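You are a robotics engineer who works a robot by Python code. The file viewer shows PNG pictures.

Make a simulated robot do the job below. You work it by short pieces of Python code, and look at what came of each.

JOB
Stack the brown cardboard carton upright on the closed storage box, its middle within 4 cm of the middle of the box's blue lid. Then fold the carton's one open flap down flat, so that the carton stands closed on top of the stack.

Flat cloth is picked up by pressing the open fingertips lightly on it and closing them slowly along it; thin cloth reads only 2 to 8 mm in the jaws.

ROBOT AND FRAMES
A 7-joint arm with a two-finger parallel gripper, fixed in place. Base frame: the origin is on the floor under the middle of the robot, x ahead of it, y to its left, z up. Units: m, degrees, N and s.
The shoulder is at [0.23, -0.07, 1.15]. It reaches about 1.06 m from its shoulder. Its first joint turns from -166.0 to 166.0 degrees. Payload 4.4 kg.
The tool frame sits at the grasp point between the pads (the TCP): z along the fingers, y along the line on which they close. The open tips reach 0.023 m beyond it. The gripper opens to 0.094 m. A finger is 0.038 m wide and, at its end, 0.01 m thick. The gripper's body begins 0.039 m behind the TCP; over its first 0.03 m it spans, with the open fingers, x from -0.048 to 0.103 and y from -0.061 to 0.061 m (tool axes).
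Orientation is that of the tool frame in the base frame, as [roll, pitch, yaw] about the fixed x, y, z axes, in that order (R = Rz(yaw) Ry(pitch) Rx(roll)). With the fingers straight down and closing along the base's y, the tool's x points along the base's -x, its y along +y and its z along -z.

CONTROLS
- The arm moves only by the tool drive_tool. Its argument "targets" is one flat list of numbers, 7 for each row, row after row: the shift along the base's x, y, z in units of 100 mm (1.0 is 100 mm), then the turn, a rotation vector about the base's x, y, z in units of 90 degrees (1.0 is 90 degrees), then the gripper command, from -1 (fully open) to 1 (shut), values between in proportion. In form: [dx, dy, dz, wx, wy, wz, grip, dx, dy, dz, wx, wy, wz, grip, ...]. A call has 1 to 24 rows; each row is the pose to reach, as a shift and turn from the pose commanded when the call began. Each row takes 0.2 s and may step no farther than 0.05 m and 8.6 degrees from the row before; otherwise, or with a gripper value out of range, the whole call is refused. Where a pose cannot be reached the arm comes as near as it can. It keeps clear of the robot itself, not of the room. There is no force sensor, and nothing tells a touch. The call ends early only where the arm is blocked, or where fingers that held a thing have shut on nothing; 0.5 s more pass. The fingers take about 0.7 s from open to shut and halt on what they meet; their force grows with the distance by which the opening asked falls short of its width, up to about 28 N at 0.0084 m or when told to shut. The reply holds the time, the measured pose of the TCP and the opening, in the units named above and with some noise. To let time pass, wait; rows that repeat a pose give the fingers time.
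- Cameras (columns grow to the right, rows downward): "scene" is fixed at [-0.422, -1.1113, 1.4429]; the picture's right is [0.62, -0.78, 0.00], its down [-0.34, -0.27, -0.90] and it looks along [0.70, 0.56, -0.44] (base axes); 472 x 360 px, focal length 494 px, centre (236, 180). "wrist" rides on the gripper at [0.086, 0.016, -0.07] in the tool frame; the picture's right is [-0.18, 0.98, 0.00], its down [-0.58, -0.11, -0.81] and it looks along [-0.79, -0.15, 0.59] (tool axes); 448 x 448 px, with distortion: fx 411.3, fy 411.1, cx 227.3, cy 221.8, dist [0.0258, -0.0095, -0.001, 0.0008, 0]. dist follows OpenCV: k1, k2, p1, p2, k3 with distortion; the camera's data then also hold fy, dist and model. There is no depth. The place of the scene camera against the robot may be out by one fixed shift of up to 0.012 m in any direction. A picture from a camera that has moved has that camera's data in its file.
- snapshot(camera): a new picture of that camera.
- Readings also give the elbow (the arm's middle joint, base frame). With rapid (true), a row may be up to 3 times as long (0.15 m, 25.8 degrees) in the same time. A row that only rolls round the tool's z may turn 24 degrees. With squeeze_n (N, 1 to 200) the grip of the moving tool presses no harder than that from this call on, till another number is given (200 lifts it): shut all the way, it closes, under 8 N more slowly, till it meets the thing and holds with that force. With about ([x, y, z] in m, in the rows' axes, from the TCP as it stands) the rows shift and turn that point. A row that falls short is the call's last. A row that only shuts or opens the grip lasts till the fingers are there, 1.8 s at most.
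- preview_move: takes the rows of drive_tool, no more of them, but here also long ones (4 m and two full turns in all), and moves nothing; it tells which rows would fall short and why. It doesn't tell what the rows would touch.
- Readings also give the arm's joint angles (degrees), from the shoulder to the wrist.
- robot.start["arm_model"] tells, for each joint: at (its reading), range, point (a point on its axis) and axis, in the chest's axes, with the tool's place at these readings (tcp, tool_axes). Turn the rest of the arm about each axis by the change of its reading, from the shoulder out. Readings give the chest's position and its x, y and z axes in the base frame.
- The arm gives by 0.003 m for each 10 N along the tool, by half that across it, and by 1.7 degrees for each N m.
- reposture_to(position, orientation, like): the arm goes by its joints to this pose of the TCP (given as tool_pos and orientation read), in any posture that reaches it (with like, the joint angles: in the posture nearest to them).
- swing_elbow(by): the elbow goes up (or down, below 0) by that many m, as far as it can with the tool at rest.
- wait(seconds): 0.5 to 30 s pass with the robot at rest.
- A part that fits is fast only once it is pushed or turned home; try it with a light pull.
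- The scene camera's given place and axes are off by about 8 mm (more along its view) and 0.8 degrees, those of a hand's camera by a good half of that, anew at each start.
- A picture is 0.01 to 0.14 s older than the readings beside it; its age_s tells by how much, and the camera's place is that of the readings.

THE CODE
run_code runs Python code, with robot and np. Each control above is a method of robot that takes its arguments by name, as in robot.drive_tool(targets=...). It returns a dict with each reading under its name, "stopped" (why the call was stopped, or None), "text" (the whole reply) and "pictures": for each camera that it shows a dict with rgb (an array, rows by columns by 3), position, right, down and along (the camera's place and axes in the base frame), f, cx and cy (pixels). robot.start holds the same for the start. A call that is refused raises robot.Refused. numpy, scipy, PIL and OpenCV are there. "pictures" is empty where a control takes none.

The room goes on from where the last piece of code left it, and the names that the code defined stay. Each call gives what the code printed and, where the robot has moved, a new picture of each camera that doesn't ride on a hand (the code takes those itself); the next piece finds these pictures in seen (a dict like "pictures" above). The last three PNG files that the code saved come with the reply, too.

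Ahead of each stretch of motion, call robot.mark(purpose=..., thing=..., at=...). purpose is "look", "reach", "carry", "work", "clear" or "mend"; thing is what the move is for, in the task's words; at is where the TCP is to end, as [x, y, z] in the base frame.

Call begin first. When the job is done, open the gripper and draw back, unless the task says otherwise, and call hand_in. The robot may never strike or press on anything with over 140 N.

Request:
begin()

```text
The code runs in /workdir/runs/start0.
t: 0.0
tool_pos: [0.3624, -0.4066, 1.2406]
orientation: [-180.0, -0.1, -180.0]
opening: 0.0942
joint angles: [68.2, -5.4, -0.4, 130.1, -0.1, 55.4, -68.6]
elbow: [0.2313, -0.0683, 1.6173]
chest position: [0.2307, -0.0006, 1.1494]
chest axes: [[1.0, 0.0, -0.0009], [0.0, 1.0, 0.0006], [0.0009, -0.0006, 1.0]]
at 0 s; pictures: scene
```

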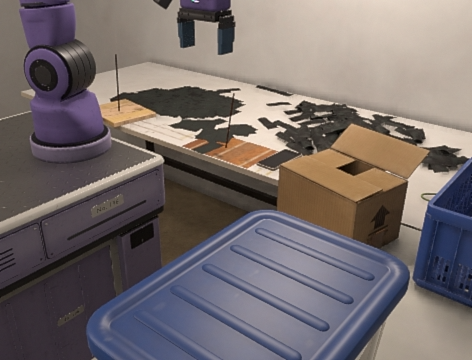

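```python
from PIL import Image
import cv2, json
for k,v in robot.start.items():
    if k!='pictures': print(k, v)
print(robot.start['pictures'].keys())
p=robot.start['pictures']['scene']
print({k:v for k,v in p.items() if k!='rgb'})
def save(p,name,s=2,crop=None):
    im=Image.fromarray(np.asarray(p['rgb']).astype(np.uint8))
    if crop: im=im.crop(crop)
    im=im.resize((int(im.width*s),int(im.height*s)),Image.BICUBIC); im.save(name)
save(p,'scene0.png',3)
w=robot.snapshot(camera='wrist')
print(w['text'])
w0=w['pictures']['wrist']
print({k:v for k,v in w0.items() if k!='rgb'})
save(w0,'w0.png',2)
s0=p
```

```text
stopped None
text t: 0.0
tool_pos: [0.3624, -0.4066, 1.2406]
orientation: [-180.0, -0.1, -180.0]
opening: 0.0942
joint angles: [68.2, -5.4, -0.4, 130.1, -0.1, 55.4, -68.6]
elbow: [0.2313, -0.0683, 1.6173]
chest position: [0.2307, -0.0006, 1.1494]
chest axes: [[1.0, 0.0, -0.0009], [0.0, 1.0, 0.0006], [0.0009, -0.0006, 1.0]]
t 0.0
tool_pos [0.3624, -0.4066, 1.2406]
orientation [-180.0, -0.1, -180.0]
opening 0.0942
joint angles [68.2, -5.4, -0.4, 130.1, -0.1, 55.4, -68.6]
elbow [0.2313, -0.0683, 1.6173]
chest position [0.2307, -0.0006, 1.1494]
chest axes [[1.0, 0.0, -0.0009], [0.0, 1.0, 0.0006], [0.0009, -0.0006, 1.0]]
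arm_model {'at': [68.18, -5.44, -0.43, 130.08, -0.05, 55.36, -68.58], 'range': [[-164.0, 164.0], [-84.0, 118.0], [-147.0, 147.0], [2.0, 147.0], [-164.0, 164.0], [-115.0, 115.0], [-172.0, 172.0]], 'point': [[-0.0009, -0.0694, -0.1595], [-0.001, -0.0693, 0.0005], [-0.0061, -0.0569, 0.1398], [-0.0026, -0.0668, 0.4688], [0.0458, -0.1904, 0.4281], [0.1305, -0.4059, 0.2685], [0.1305, -0.4059, 0.1985]], 'axis': [[0.0009, -0.0006, -1.0], [0.9283, 0.3717, 0.0006], [-0.0361, 0.0885, 0.9954], [0.9311, 0.3648, 0.0013], [0.301, -0.7662, -0.5677], [0.9309, 0.3653, 0.0006], [0.0008, -0.0006, -1.0]], 'slides': [False, False, False, False, False, False, False], 'tcp': [0.1306, -0.406, 0.0915], 'tool_axes': [[-1.0, -0.0001, -0.0008], [-0.0001, 1.0, -0.0006], [0.0008, -0.0006, -1.0]]}
dict_keys(['scene', 'wrist'])
{'position': array([-0.422 , -1.1113,  1.4429]), 'right': array([ 0.6244, -0.7811,  0.    ]), 'down': array([-0.3428, -0.274 , -0.8986]), 'along': array([ 0.7019,  0.5611, -0.4388]), 'f': 494.5, 'cx': 236.0, 'cy': 180.0, 'age_s': 0.091}
taken
{'position': array([ 0.2785, -0.3908,  1.3103]), 'right': array([0.1837, 0.9829, 0.0016]), 'down': array([ 0.5821, -0.1101,  0.8056]), 'along': array([ 0.792 , -0.1472, -0.5925]), 'f': 411.3, 'cx': 227.3, 'cy': 221.8, 'fy': 411.1, 'dist': array([ 0.0258, -0.0095, -0.001 ,  0.0008,  0.    ]), 'model': 'radial', 'age_s': 0.033}
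at 0 s; pictures: scene0.png, w0.png
```

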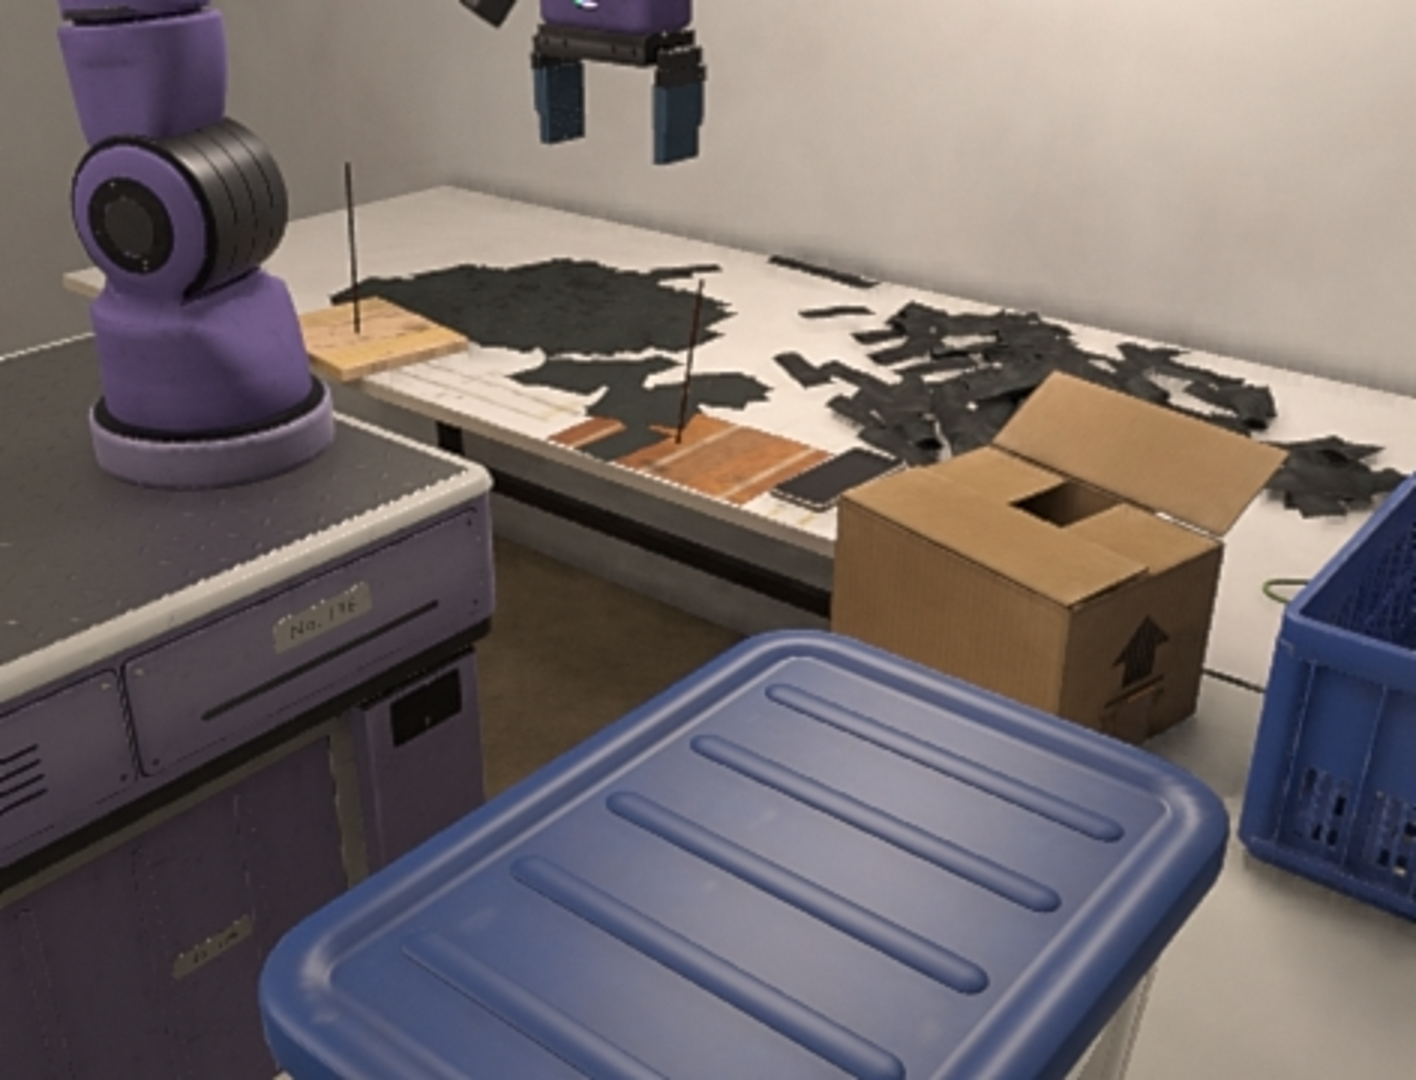

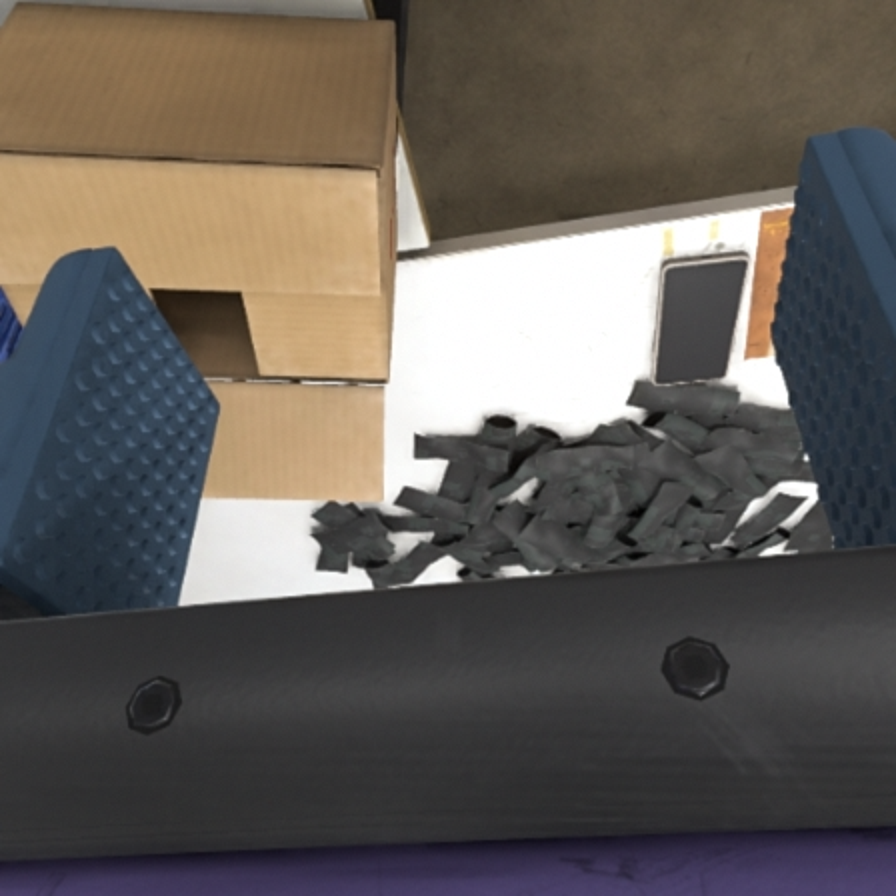

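```python
def ray(p,uv):
    u,v=uv
    if 'dist' in p:
        K=np.array([[p['f'],0,p['cx']],[0,p['fy'],p['cy']],[0,0,1]])
        x,y=cv2.undistortPoints(np.array([[[u,v]]],float),K,np.array(p['dist'],float))[0,0]
    else:
        x=(u-p['cx'])/p['f']; y=(v-p['cy'])/p['f']
    d=np.array(p['along'])+x*np.array(p['right'])+y*np.array(p['down'])
    return np.array(p['position']),d/np.linalg.norm(d)
def tri(*obs):
    A=np.zeros((3,3));b=np.zeros(3);rs=[ray(p,uv) for p,uv in obs]
    for o,d in rs:
        M=np.eye(3)-np.outer(d,d);A+=M;b+=M@o
    X=np.linalg.solve(A,b)
    return X,[round(float(np.linalg.norm(np.cross(X-o,d))),4) for o,d in rs]
def onz(p,uv,z):
    o,d=ray(p,uv);return o+d*(z-o[2])/d[2]
def proj(p,X):
    X=np.atleast_2d(X)-np.array(p['position'])
    c=np.stack([X@np.array(p['right']),X@np.array(p['down']),X@np.array(p['along'])],1)
    if 'dist' in p:
        K=np.array([[p['f'],0,p['cx']],[0,p['fy'],p['cy']],[0,0,1]])
        return cv2.projectPoints(c,np.zeros(3),np.zeros(3),K,np.array(p['dist'],float))[0][:,0]
    return np.stack([p['cx']+p['f']*c[:,0]/c[:,2],p['cy']+p['f']*c[:,1]/c[:,2]],1)
np.set_printoptions(precision=4,suppress=True)
for n,a,b in [('topNL',(840,495),(380,168)),('hingeL',(992,445),(388,382)),('tipL',(1056,371),(383,500)),('hole',(1008,504),(243,292)),('hole2',(1069,480),(260,376))]:
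    print(n,tri((s0,np.array(a)/3),(w0,np.array(b)/2)))
# average several scene frames
fr=[robot.snapshot(camera='scene')['pictures']['scene']['rgb'].astype(float) for i in range(6)]
s0a=dict(s0);s0a['rgb']=np.mean(fr,0)
save(s0a,'c.png',7,(265,110,445,260))
save(s0a,'l.png',4,(75,195,425,360))
```

```text
topNL (array([ 0.5413, -0.4818,  0.9243]), [0.0025, 0.0025])
hingeL (array([ 0.7241, -0.5248,  0.9198]), [0.0051, 0.0051])
tipL (array([ 0.7994, -0.5452,  0.9739]), [0.0059, 0.0059])
hole (array([ 0.6227, -0.596 ,  0.9172]), [0.005, 0.005])
hole2 (array([ 0.7009, -0.6144,  0.9181]), [0.0039, 0.0039])
at 0 s; pictures: c.png, l.png
```

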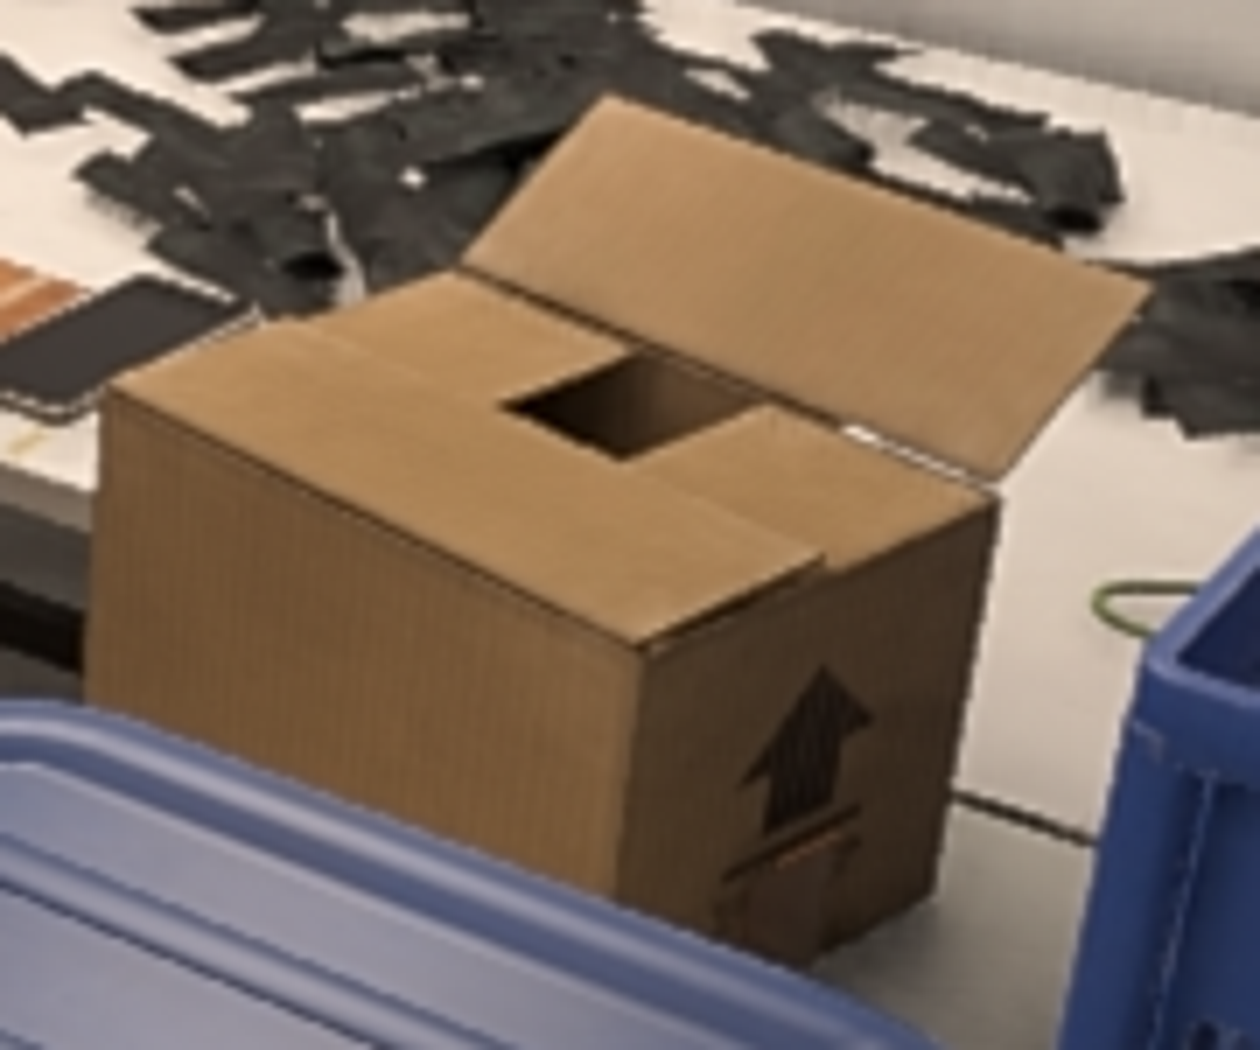

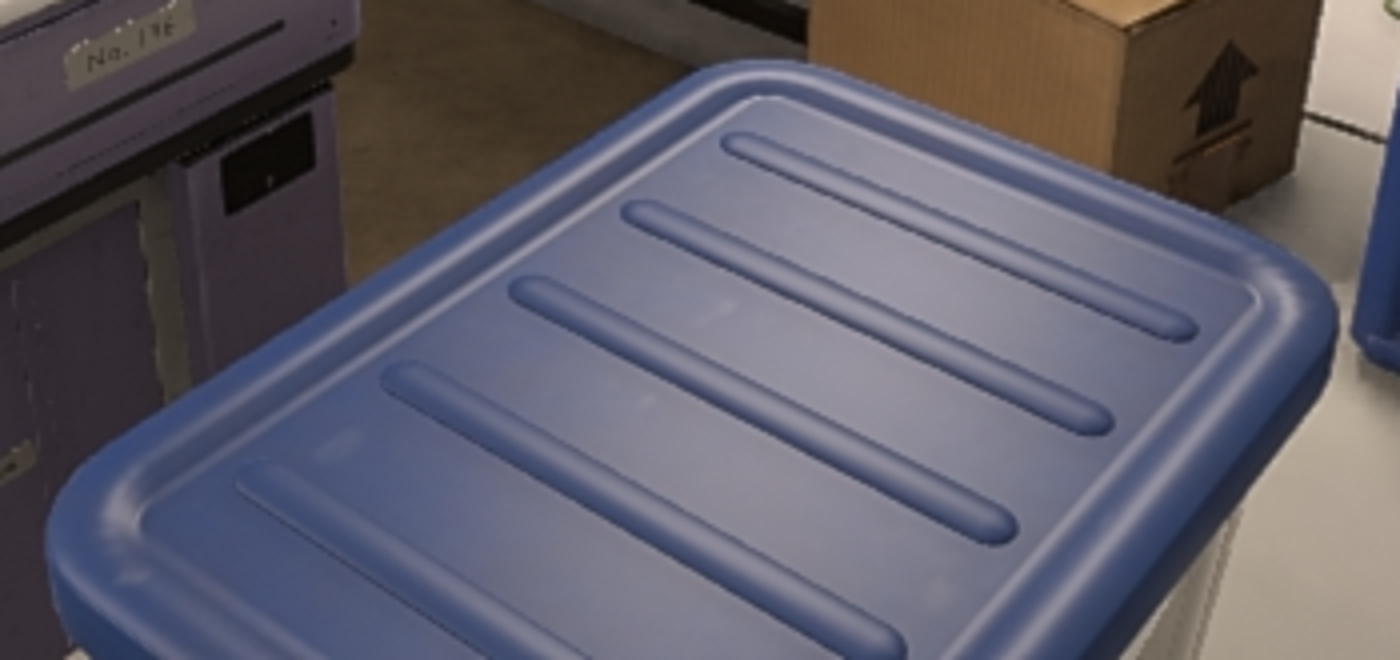

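```python
def avg(cam,n=6):
    ps=[robot.snapshot(camera=cam)['pictures'][cam] for i in range(n)]
    q=dict(ps[-1]);q['rgb']=np.mean([p['rgb'].astype(float) for p in ps],0)
    for k in ['position','right','down','along']: q[k]=np.mean([p[k] for p in ps],0)
    return q
from PIL import ImageDraw
def zoom(p,name,crop,s,grid=10,pts=None,lines=None):
    im=Image.fromarray(np.clip(p['rgb'],0,255).astype(np.uint8)).crop(crop)
    im=im.resize((im.width*s,im.height*s),Image.BICUBIC);d=ImageDraw.Draw(im)
    T=lambda u,v:((u-crop[0]+.5)*s,(v-crop[1]+.5)*s)
    if grid:
        for u in range((crop[0]//grid+1)*grid,crop[2],grid):
            x,_=T(u,0);d.line([x,0,x,8],fill='red');d.text((x-8,9),str(u),fill='red')
        for v in range((crop[1]//grid+1)*grid,crop[3],grid):
            _,y=T(0,v);d.line([0,y,8,y],fill='red');d.text((10,y-5),str(v),fill='red')
    if pts is not None:
        for u,v in pts:
            x,y=T(u,v);d.ellipse([x-3,y-3,x+3,y+3],outline='lime')
    if lines is not None:
        for L in lines:
            d.line([T(*q) for q in L],fill='lime')
    im.save(name)
w0a=avg('wrist')
zoom(w0a,'a.png',(60,65,220,260),6)
zoom(w0a,'b.png',(0,0,220,170),6)
```

```text
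at 0 s; pictures: a.png, b.png
```

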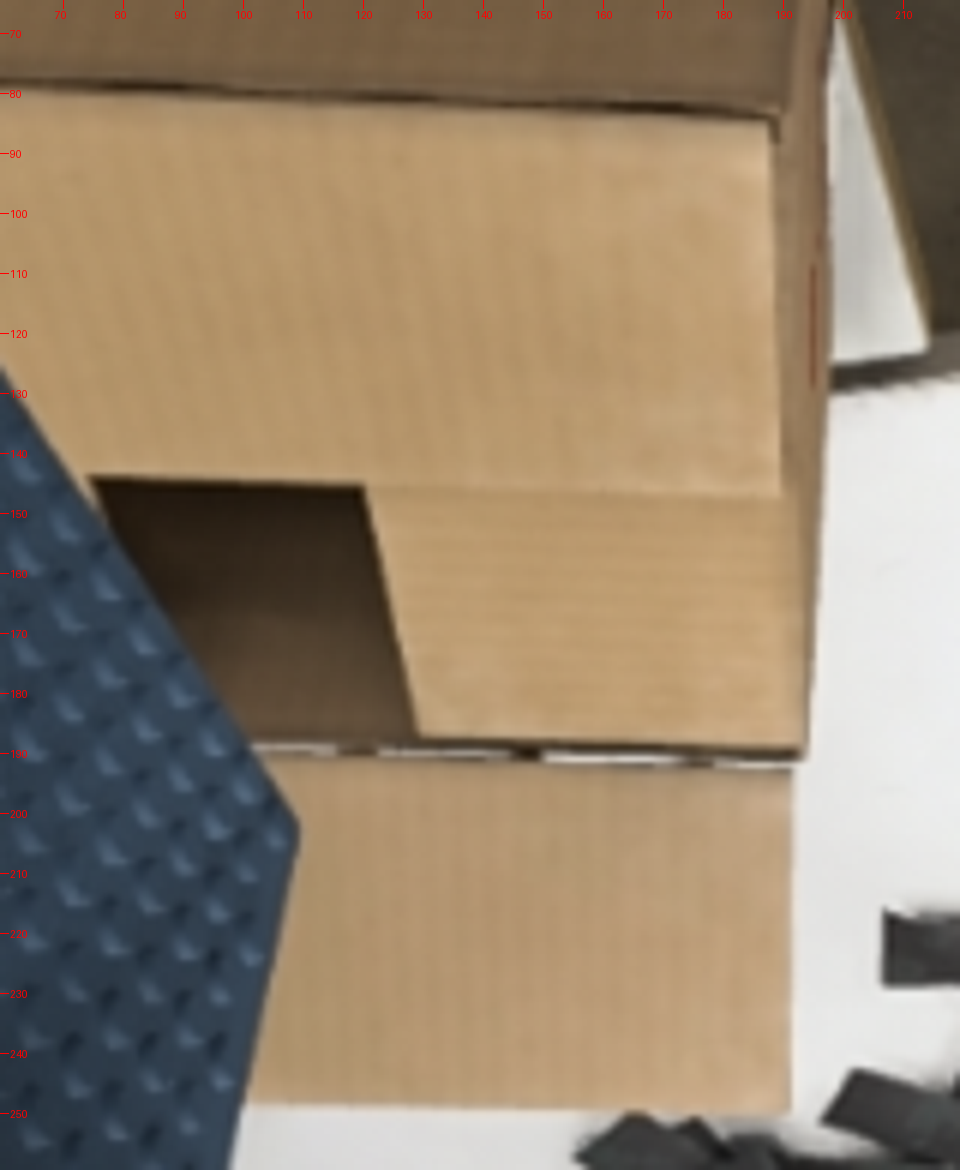

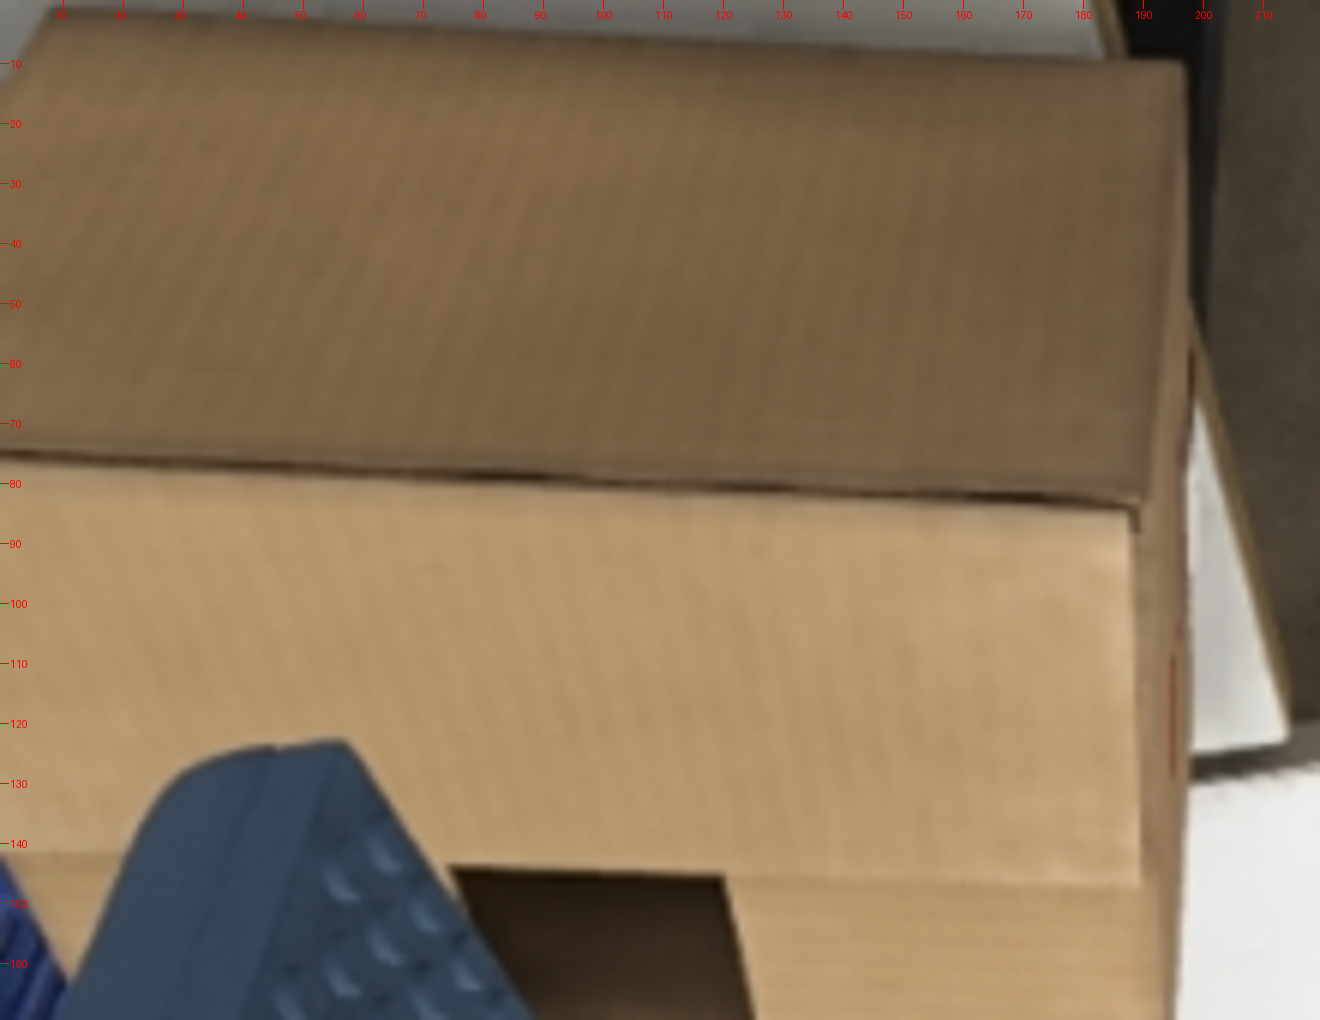

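```python
from scipy.optimize import least_squares
from scipy.spatial.transform import Rotation as Rot
def corr(p,e):
    B=np.stack([p['right'],p['down'],p['along']],1)
    U,_,Vt=np.linalg.svd(B);B=U@Vt
    B2=B@Rot.from_rotvec(e[3:]).as_matrix()
    q=dict(p);q['position']=np.array(p['position'])+B@e[:3];q['right'],q['down'],q['along']=B2.T
    return q
names=['cx','cy','zt','psi','W','L','H','ai','ao','ze','th','fl']
def cpts(c):
    cx,cy,zt,psi,W,L,H,ai,ao,ze,th,fl=c
    P={}
    for s,n in((1,'+'),(-1,'-')):
        P['bn'+n]=(-W/2,s*L/2,-H);P['bf'+n]=(W/2,s*L/2,-H)
        P['tn'+n]=(-W/2,s*L/2,0);P['tf'+n]=(W/2,s*L/2,0)
        P['oe'+n]=(-W/2+ao,s*(L/2-.002),ze)
        P['h'+n]=(-W/2+ao,s*(L/2-ai),ze)
        P['if'+n]=(W/2-.005,s*(L/2-ai),0)
        P['tip'+n]=(W/2+fl*np.cos(th),s*(L/2-.002),.003+fl*np.sin(th))
    R=Rot.from_euler('z',psi).as_matrix()
    return {k:R@np.array(v)+[cx,cy,zt] for k,v in P.items()}
ow={'bn+':(196.8,9.8),'bn-':(7.8,.5),'tn+':(190.5,82.5),'tf+':(193.8,191),'oe+':(189.7,147.3),'h+':(120.2,145.5),'h-':(74.5,143.8),'if+':(129.5,187.3),'tip+':(191.3,250)}
os_={'tn+':(279.4,165.2),'tn-':(356.2,203.1),'tf-':(407.4,180.5),'tf+':(329.5,147.8),'bf-':(398.1,237.1),'tip+':(351.6,122.8),'tip-':(429.8,150.1),'h+':(335.6,167.5),'h-':(353.4,175.5),'if+':(354.8,159.5),'if-':(374.2,167.4),'oe-':(381.9,188.2)}
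OBS=[('w',w0a,ow),('s',s0a,os_)]
def res(x):
    P=cpts(x[:12]);r=[]
    for t,p,o in OBS:
        q=corr(p,x[12:18] if t=='s' else x[18:24])
        r+=list(((proj(q,np.array([P[k] for k in o]))-np.array(list(o.values())))/.6).ravel())
    r+=list(x[12:15]/.008)+list(x[15:18]/np.radians(.5))+list(x[18:21]/.003)+list(x[21:24]/np.radians(.3))
    return np.array(r)
x0=np.r_[.6,-.62,.92,-.23,.188,.25,.17,.09,.094,.005,.6,.094,np.zeros(12)]
sol=least_squares(res,x0,x_scale='jac');X=sol.x
sd=np.sqrt(np.diag(np.linalg.inv(sol.jac.T@sol.jac)))
for n,a,b in zip(names,X,sd):print(n,round(a,4),round(b,4))
print(X[12:],sol.cost);print(sol.fun.round(1))
sc=corr(s0a,X[12:18])
L4=lambda x,y:(75+x/4-.5,195+y/4-.5)
ribs=[((737,143),(1180,326)),((638,211),(1094,420)),((528,289),(996,526)),((402,377),(884,648))]
for z in (.9,.95,1.0,1.05):
    print(z,[ (onz(sc,L4(*a),z)[:2],onz(sc,L4(*b),z)[:2]) for a,b in ribs[::2]])
zoom(s0a,'a.png',(160,0,260,70),10,pts=proj(sc,np.array([[.3624+a,-.4066+b,1.2176] for a in(-.019,.019) for b in (-.057,-.047,.047,.057)])))
```

```text
cx 0.6118 0.0058
cy -0.6261 0.0039
zt 0.9064 0.0054
psi -0.2353 0.0049
W 0.1882 0.0023
L 0.2497 0.0025
H 0.1621 0.0021
ai 0.095 0.001
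ao 0.0997 0.0015
ze 0.001 0.0011
th 0.5937 0.0256
fl 0.0951 0.0017
[ 0.0048  0.0063  0.0034 -0.0067 -0.0007 -0.0021  0.0004  0.0005 -0.001
 -0.0004 -0.0006  0.0035] 20.650587754313833
[-1.1  0.2  0.7 -0.5 -0.1 -0.  -0.5 -0.4  1.8  1.  -0.2 -0.  -0.8  0.1
 -0.2 -0.9  0.5  0.5  0.3  0.2 -0.1 -0.3 -0.1 -1.3  0.9  0.3 -1.  -1.
 -0.1  0.5 -0.5  0.2 -2.5 -0.2 -1.5  0.   1.5  0.1 -0.1 -0.5  3.1  2.
  0.6  0.8  0.4 -0.8 -0.1 -0.2  0.1  0.2 -0.3 -0.1 -0.1  0.7]
0.9 [(array([ 0.2741, -0.6193]), array([ 0.2753, -0.8593])), (array([ 0.1162, -0.6189]), array([ 0.1161, -0.8585]))]
0.95 [(array([ 0.2094, -0.6656]), array([ 0.2105, -0.8831])), (array([ 0.0663, -0.6652]), array([ 0.0662, -0.8824]))]
1.0 [(array([ 0.1448, -0.7118]), array([ 0.1458, -0.907 ])), (array([ 0.0164, -0.7114]), array([ 0.0163, -0.9063]))]
1.05 [(array([ 0.0801, -0.7581]), array([ 0.081 , -0.9308])), (array([-0.0335, -0.7577]), array([-0.0337, -0.9303]))]
at 0 s; pictures: a.png
```

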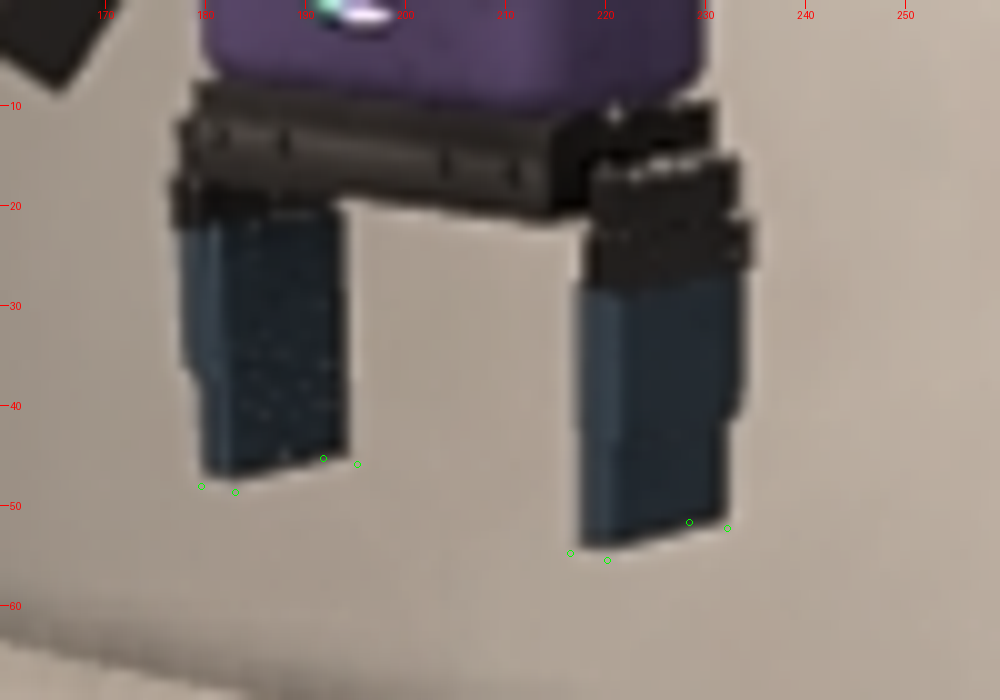

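```python
print('crate base',onz(sc,(1243/3,845/3),.747),onz(sc,(1415/3,915/3),.747))
print('pedestal corner',onz(sc,(490/3,478/3),.96))
cmdP=np.array(robot.start['tool_pos']);cmdR=Rot.from_euler('xyz',robot.start['orientation'],degrees=True)
def Rtool(psi,phi):
    # psi: heading of the carton's u (toward open flap), phi: elevation of flap direction (deg)
    a,b=np.radians([psi,phi]);u=np.array([np.cos(a),np.sin(a),0]);v=np.array([-np.sin(a),np.cos(a),0])
    z=-(u*np.cos(b)+np.array([0,0,1])*np.sin(b))
    return Rot.from_matrix(np.stack([v,np.cross(z,v),z],1))
def rows(poses):
    out=[]
    for P,R,g in poses:
        out+=list((np.array(P)-cmdP)/.1)+list((R*cmdR.inv()).as_rotvec(degrees=True)/90)+[g]
    return [float(a) for a in out]
def go(poses,**kw):
    global cmdP,cmdR,last
    r=robot.drive_tool(targets=rows(poses),**kw);last=r
    print(r['text'])
    if r['stopped'] is None: cmdP,cmdR=np.array(poses[-1][0],float),poses[-1][1]
    else:
        print('STOPPED',r['stopped']);cmdP=np.array(r['tool_pos']);cmdR=Rot.from_euler('xyz',r['orientation'],degrees=True)
    print('cmd',cmdP,cmdR.as_euler('xyz',degrees=True))
    return r
def steps(poses):
    P,R=cmdP,cmdR;o=[]
    for p,r,g in poses:
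        o.append((round(float(np.linalg.norm(p-P)),3),round(float(np.degrees((r*R.inv()).magnitude())),1)));P,R=p,r
    return o
P=cpts(X[:12]);hinge=(P['tf+']+P['tf-'])/2+[0,0,.003];print(hinge)
for phi in (34,45,55,60,70,90):
    R=Rtool(-13.5,phi);z=R.as_matrix()[:,2]
    r=robot.preview_move(targets=rows([(np.array([.5,-.49,1.22]),Rtool(-13.5,90),-1),(hinge-z*.145,R,-1),(hinge-z*.07,R,-1)]))
    print(phi,np.linalg.norm(hinge-z*(.145+.177)-[.23,-.07,1.15]),r['text'])
```

```text
crate base [ 0.517  -0.8726  0.747 ] [ 0.516  -0.9943  0.747 ]
pedestal corner [ 0.3069 -0.314   0.96  ]
[ 0.7033 -0.648   0.9094]
34 0.9750833583438381 would fall short: row 2, 3 (row 2: joint 6 at its end (1 is at the shoulder); short by 0.088 m and 12.0 degrees; no clear posture reaches the last pose from here)
45 0.9386875195443082 would fall short: row 2, 3 (row 2: joint 6 at its end (1 is at the shoulder); short by 0.051 m and 7.0 degrees; no clear posture reaches the last pose from here; it does with the tool turned by [-20.0, -17.0, 15.0] degrees about the base axes)
55 0.9014396310173609 would fall short: row 2 (row 2: joint 6 at its end (1 is at the shoulder); short by 0.015 m and 1.0 degrees; another posture of the arm reaches the last pose)
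60 0.8815498849183556 every row is in reach
70 0.8397414147150903 every row is in reach
90 0.7514879096795978 every row is in reach
at 0 s; pictures: scene
```

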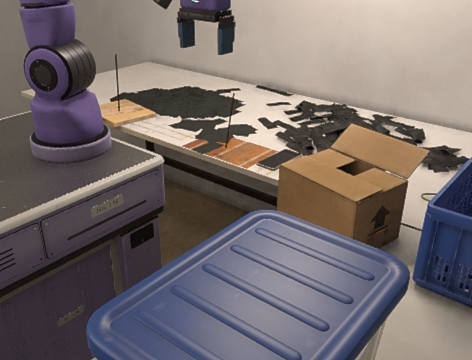

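```python
def line(P1,R1,n,g,P0=None,R0=None,ease=True):
    P0=cmdP if P0 is None else P0;R0=cmdR if R0 is None else R0
    w=np.ones(n)
    if ease and n>3: w[0]=w[-1]=.5
    s=np.cumsum(w)/w.sum();rv=(R1*R0.inv()).as_rotvec()
    return [(P0+(np.array(P1)-P0)*t,Rot.from_rotvec(rv*t)*R0,g) for t in s]
ps=line([.51,-.49,1.22],Rtool(-13.5,90),14,-1)
print(steps(ps))
robot.mark(purpose='reach',thing="the carton's open flap",at=[.51,-.49,1.22])
go(ps)
w1=avg('wrist');s1=avg('scene');T1=(np.array(last['tool_pos']),Rot.from_euler('xyz',last['orientation'],degrees=True))
zoom(w1,'a.png',(0,0,448,320),3,20)
```

```text
[(0.007, 4.0), (0.013, 8.0), (0.013, 8.0), (0.013, 8.0), (0.013, 8.0), (0.013, 8.0), (0.013, 8.0), (0.013, 8.0), (0.013, 8.0), (0.013, 8.0), (0.013, 8.0), (0.013, 8.0), (0.013, 8.0), (0.007, 4.0)]
t: 4.0
tool_pos: [0.5094, -0.4883, 1.2194]
orientation: [180.0, 0.2, 76.5]
opening: 0.0942
joint angles: [55.6, 11.9, -0.9, 112.6, 0.1, 55.2, 47.1]
elbow: [0.3045, -0.1827, 1.6031]
joints allow a turn about the tool's z of: [130.0, -230.0]
chest position: [0.2309, -0.0008, 1.1494]
chest axes: [[1.0, 0.0, -0.001], [0.0, 1.0, 0.0008], [0.001, -0.0008, 1.0]]
cmd [ 0.51 -0.49  1.22] [180.    0.   76.5]
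at 4 s; pictures: scene, a.png
```

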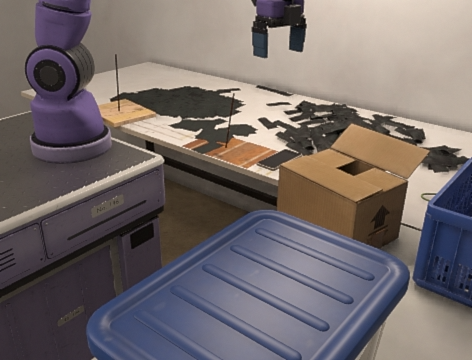

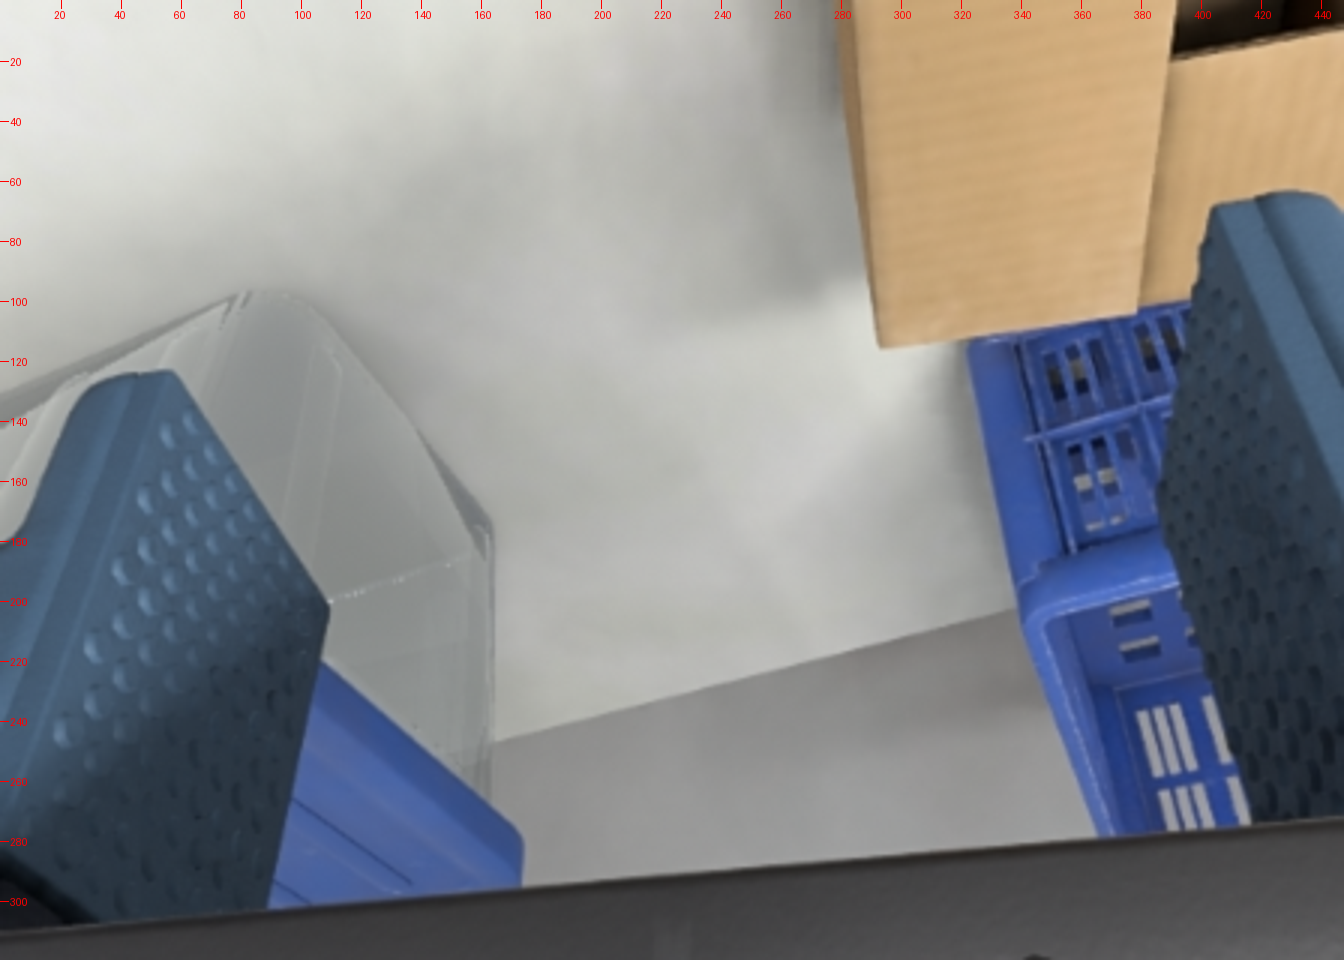

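```python
Z3=lambda x,y:(x/3-.5,y/3-.5)
def cpts(c):
    cx,cy,zt,psi,W,L,H,ai,ao,ze,th,fl=c
    P={}
    for s,n in((1,'+'),(-1,'-')):
        P['bn'+n]=(-W/2,s*L/2,-H);P['bf'+n]=(W/2,s*L/2,-H)
        P['tn'+n]=(-W/2,s*L/2,0);P['tf'+n]=(W/2,s*L/2,0)
        P['or'+n]=(-W/2+.0015,s*(L/2-.002),.005)
        P['oe'+n]=(-W/2+ao,s*(L/2-.002),ze)
        P['h'+n]=(-W/2+ao,s*(L/2-ai),ze)
        P['if'+n]=(W/2-.005,s*(L/2-ai),0.001)
        P['tip'+n]=(W/2+fl*np.cos(th),s*(L/2-.002),.003+fl*np.sin(th))
    R=Rot.from_euler('z',psi).as_matrix()
    return {k:R@np.array(v)+[cx,cy,zt] for k,v in P.items()}
os2={k:v for k,v in os_.items() if k[0]!='h'}
OBS=[('w',w0a,ow),('s',s0a,os2),('w',w1,{'or-':Z3(882,349),'oe-':Z3(1137,312),'h-':Z3(1170,60)})]
sol=least_squares(res,X,x_scale='jac');X=sol.x
sd=np.sqrt(np.diag(np.linalg.inv(sol.jac.T@sol.jac)))
for n,a,b in zip(names,X,sd):print(n,round(a,4),round(b,4))
print(X[12:],sol.cost);print(sol.fun.round(1))
sc=corr(s0a,X[12:18]);wc=corr(w1,X[18:24])
# lid: +x rim edge seen in wrist; outline in scene
for z in (.94,.96,.98,1.0,1.02):
    print(z,'scene outer +x',onz(sc,L4(900,92),z)[:2],onz(sc,L4(1220,217),z)[:2],'recess',onz(sc,L4(1200,258),z)[:2],'-y edge',onz(sc,L4(1250,455),z)[:2],
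      '| wrist lower edge',onz(wc,Z3(330,666),z)[:2],onz(wc,Z3(500,814),z)[:2],'corner',onz(wc,Z3(524,860),z)[:2],'dark',onz(wc,Z3(296,800),z)[:2],onz(wc,Z3(410,883),z)[:2])
zt=X[2]-X[6]
print('box base',[onz(wc,Z3(*a),zt) for a in [(10,388),(220,298),(330,325),(485,510)]])
zoom(w1,'a.png',(70,170,200,310),7,10)
def tips(T,op=.0942): return np.array([T[0]+T[1].apply([a,b,.023]) for a in(-.019,.019) for b in (-op/2-.01,-op/2,op/2,op/2+.01)])
zoom(s1,'b.png',(235,0,325,70),10,pts=proj(sc,tips(T1)))
zoom(s1,'c.png',(300,220,430,360),7)
```

```text
cx 0.6077 0.0018
cy -0.6244 0.0015
zt 0.9082 0.0048
psi -0.2346 0.0048
W 0.1874 0.0018
L 0.2493 0.0021
H 0.1611 0.0018
ai 0.0956 0.0009
ao 0.0956 0.0011
ze 0.0045 0.0009
th 0.5922 0.0254
fl 0.0949 0.0016
[ 0.0043  0.0054  0.0073 -0.0065 -0.0017 -0.0024  0.0011 -0.001  -0.0033
 -0.0001 -0.0018  0.0028] 20.540372730805334
[-0.3  0.4  1.  -0.2  0.5 -0.   0.3 -0.3  2.1  0.7 -2.2 -0.4 -1.6 -0.2
 -0.8 -0.1  1.2  0.7 -0.3  0.4 -0.4  0.1 -0.1 -0.9  0.4  0.5 -1.1 -0.7
 -0.4  0.5 -0.4  0.4  1.6 -0.1 -0.7 -1.   1.6  0.9 -0.2 -0.3  0.2 -2.3
  0.1  1.8  0.5  0.7  0.9 -0.7 -0.2 -0.3  0.4 -0.3 -1.1 -0.  -0.4  0.5]
0.94 scene outer +x [ 0.311  -0.6878] [ 0.3081 -0.8549] recess [ 0.2738 -0.8613] -y edge [ 0.1693 -0.9291] | wrist lower edge [ 0.1949 -0.7752] [ 0.1934 -0.9348] corner [ 0.1767 -0.9908] dark [ 0.0971 -0.8727] [ 0.0948 -0.9881]
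0.96 scene outer +x [ 0.2816 -0.7049] [ 0.2788 -0.8653] recess [ 0.2459 -0.8714] -y edge [ 0.1456 -0.9365] | wrist lower edge [ 0.2151 -0.7541] [ 0.2137 -0.9046] corner [ 0.1979 -0.9574] dark [ 0.1228 -0.846 ] [ 0.1207 -0.9548]
0.98 scene outer +x [ 0.2522 -0.7221] [ 0.2496 -0.8757] recess [ 0.218  -0.8815] -y edge [ 0.122  -0.9439] | wrist lower edge [ 0.2352 -0.733 ] [ 0.2339 -0.8744] corner [ 0.2191 -0.924 ] dark [ 0.1485 -0.8194] [ 0.1465 -0.9216]
1.0 scene outer +x [ 0.2229 -0.7392] [ 0.2203 -0.8861] recess [ 0.1902 -0.8917] -y edge [ 0.0983 -0.9513] | wrist lower edge [ 0.2553 -0.7119] [ 0.2541 -0.8442] corner [ 0.2402 -0.8906] dark [ 0.1742 -0.7927] [ 0.1724 -0.8884]
1.02 scene outer +x [ 0.1935 -0.7563] [ 0.191  -0.8965] recess [ 0.1623 -0.9018] -y edge [ 0.0747 -0.9587] | wrist lower edge [ 0.2755 -0.6908] [ 0.2743 -0.814 ] corner [ 0.2614 -0.8572] dark [ 0.1999 -0.7661] [ 0.1982 -0.8551]
box base [array([ 0.0036, -0.6847,  0.747 ]), array([ 0.1545, -0.6848,  0.747 ]), array([ 0.1964, -0.7228,  0.747 ]), array([ 0.1958, -0.8815,  0.747 ])]
at 4 s; pictures: a.png, b.png, c.png
```

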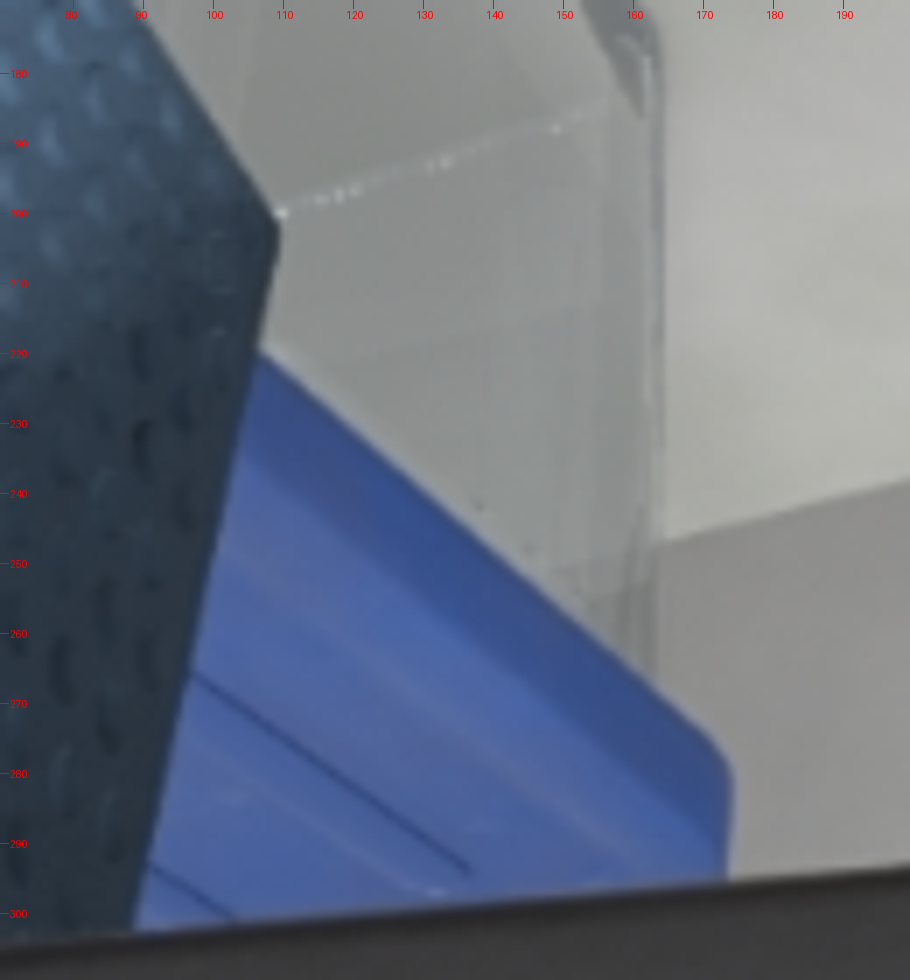

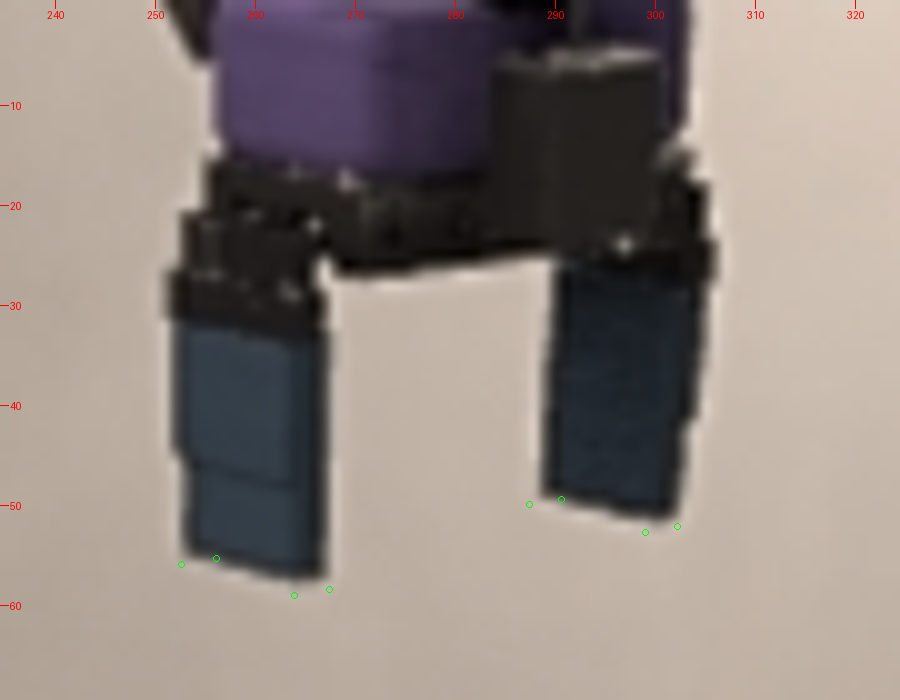

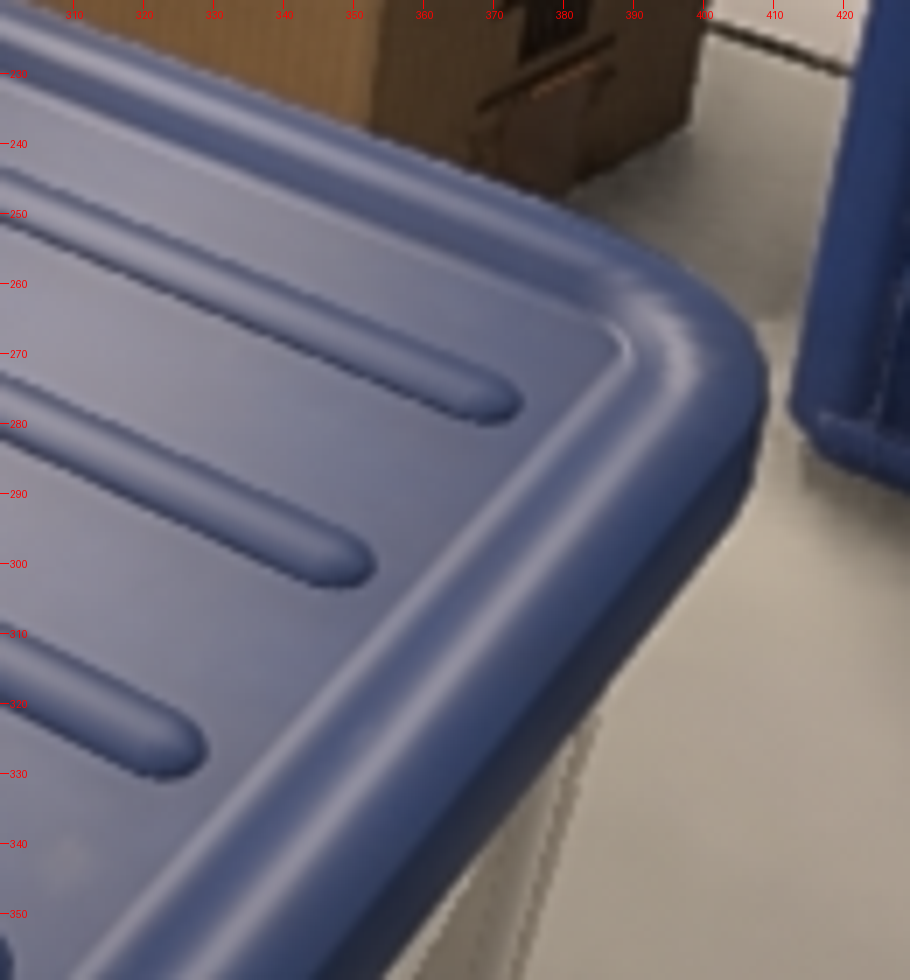

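```python
P=cpts(X[:12]);psi=np.degrees(X[3]);hinge=(P['tf+']+P['tf-'])/2+[0,0,.004];print(hinge,psi)
def at_flap(h,psi,phi,ax,lat=0):
    a,b=np.radians([psi,phi]);u=np.array([np.cos(a),np.sin(a),0]);z=np.array([0,0,1.])
    return h+ax*(u*np.cos(b)+z*np.sin(b))+lat*(u*np.sin(b)-z*np.cos(b))
pre=at_flap(hinge,psi,70,.125,.03)
ps=line(pre,Rtool(psi,70),11,-1);print(steps(ps))
pv=robot.preview_move(targets=rows(ps))['text'];print(pv)
if 'every row' in pv:
    robot.mark(purpose='reach',thing="the carton's open flap",at=pre.tolist())
    go(ps)
    w2=avg('wrist');s2=avg('scene');T2=(np.array(last['tool_pos']),Rot.from_euler('xyz',last['orientation'],degrees=True))
    zoom(w2,'a.png',(0,0,448,320),3,20,pts=proj(corr(w2,X[18:24]),np.array([P[k] for k in P if k[-1]=='-'])))
    zoom(s2,'b.png',(265,60,445,260),6,pts=proj(sc,tips(T2)))
```

```text
[ 0.6988 -0.6462  0.9122] -13.444072518025477
[(0.018, 1.0), (0.037, 2.0), (0.037, 2.0), (0.037, 2.0), (0.037, 2.0), (0.037, 2.0), (0.037, 2.0), (0.037, 2.0), (0.037, 2.0), (0.037, 2.0), (0.018, 1.0)]
every row is in reach
t: 6.5
tool_pos: [0.7683, -0.6628, 1.0188]
orientation: [-160.0, 0.2, 76.5]
opening: 0.0942
joint angles: [44.9, 67.3, -1.4, 42.9, -9.3, 86.8, 59.8]
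elbow: [0.544, -0.3865, 1.291]
joints allow a turn about the tool's z of: [120.0, -240.0]
chest position: [0.231, -0.001, 1.1506]
chest axes: [[1.0, 0.0, -0.0015], [0.0, 1.0, 0.0013], [0.0015, -0.0013, 1.0]]
cmd [ 0.7678 -0.6627  1.0194] [-160.        0.       76.5559]
at 7 s; pictures: scene, a.png, b.png
```

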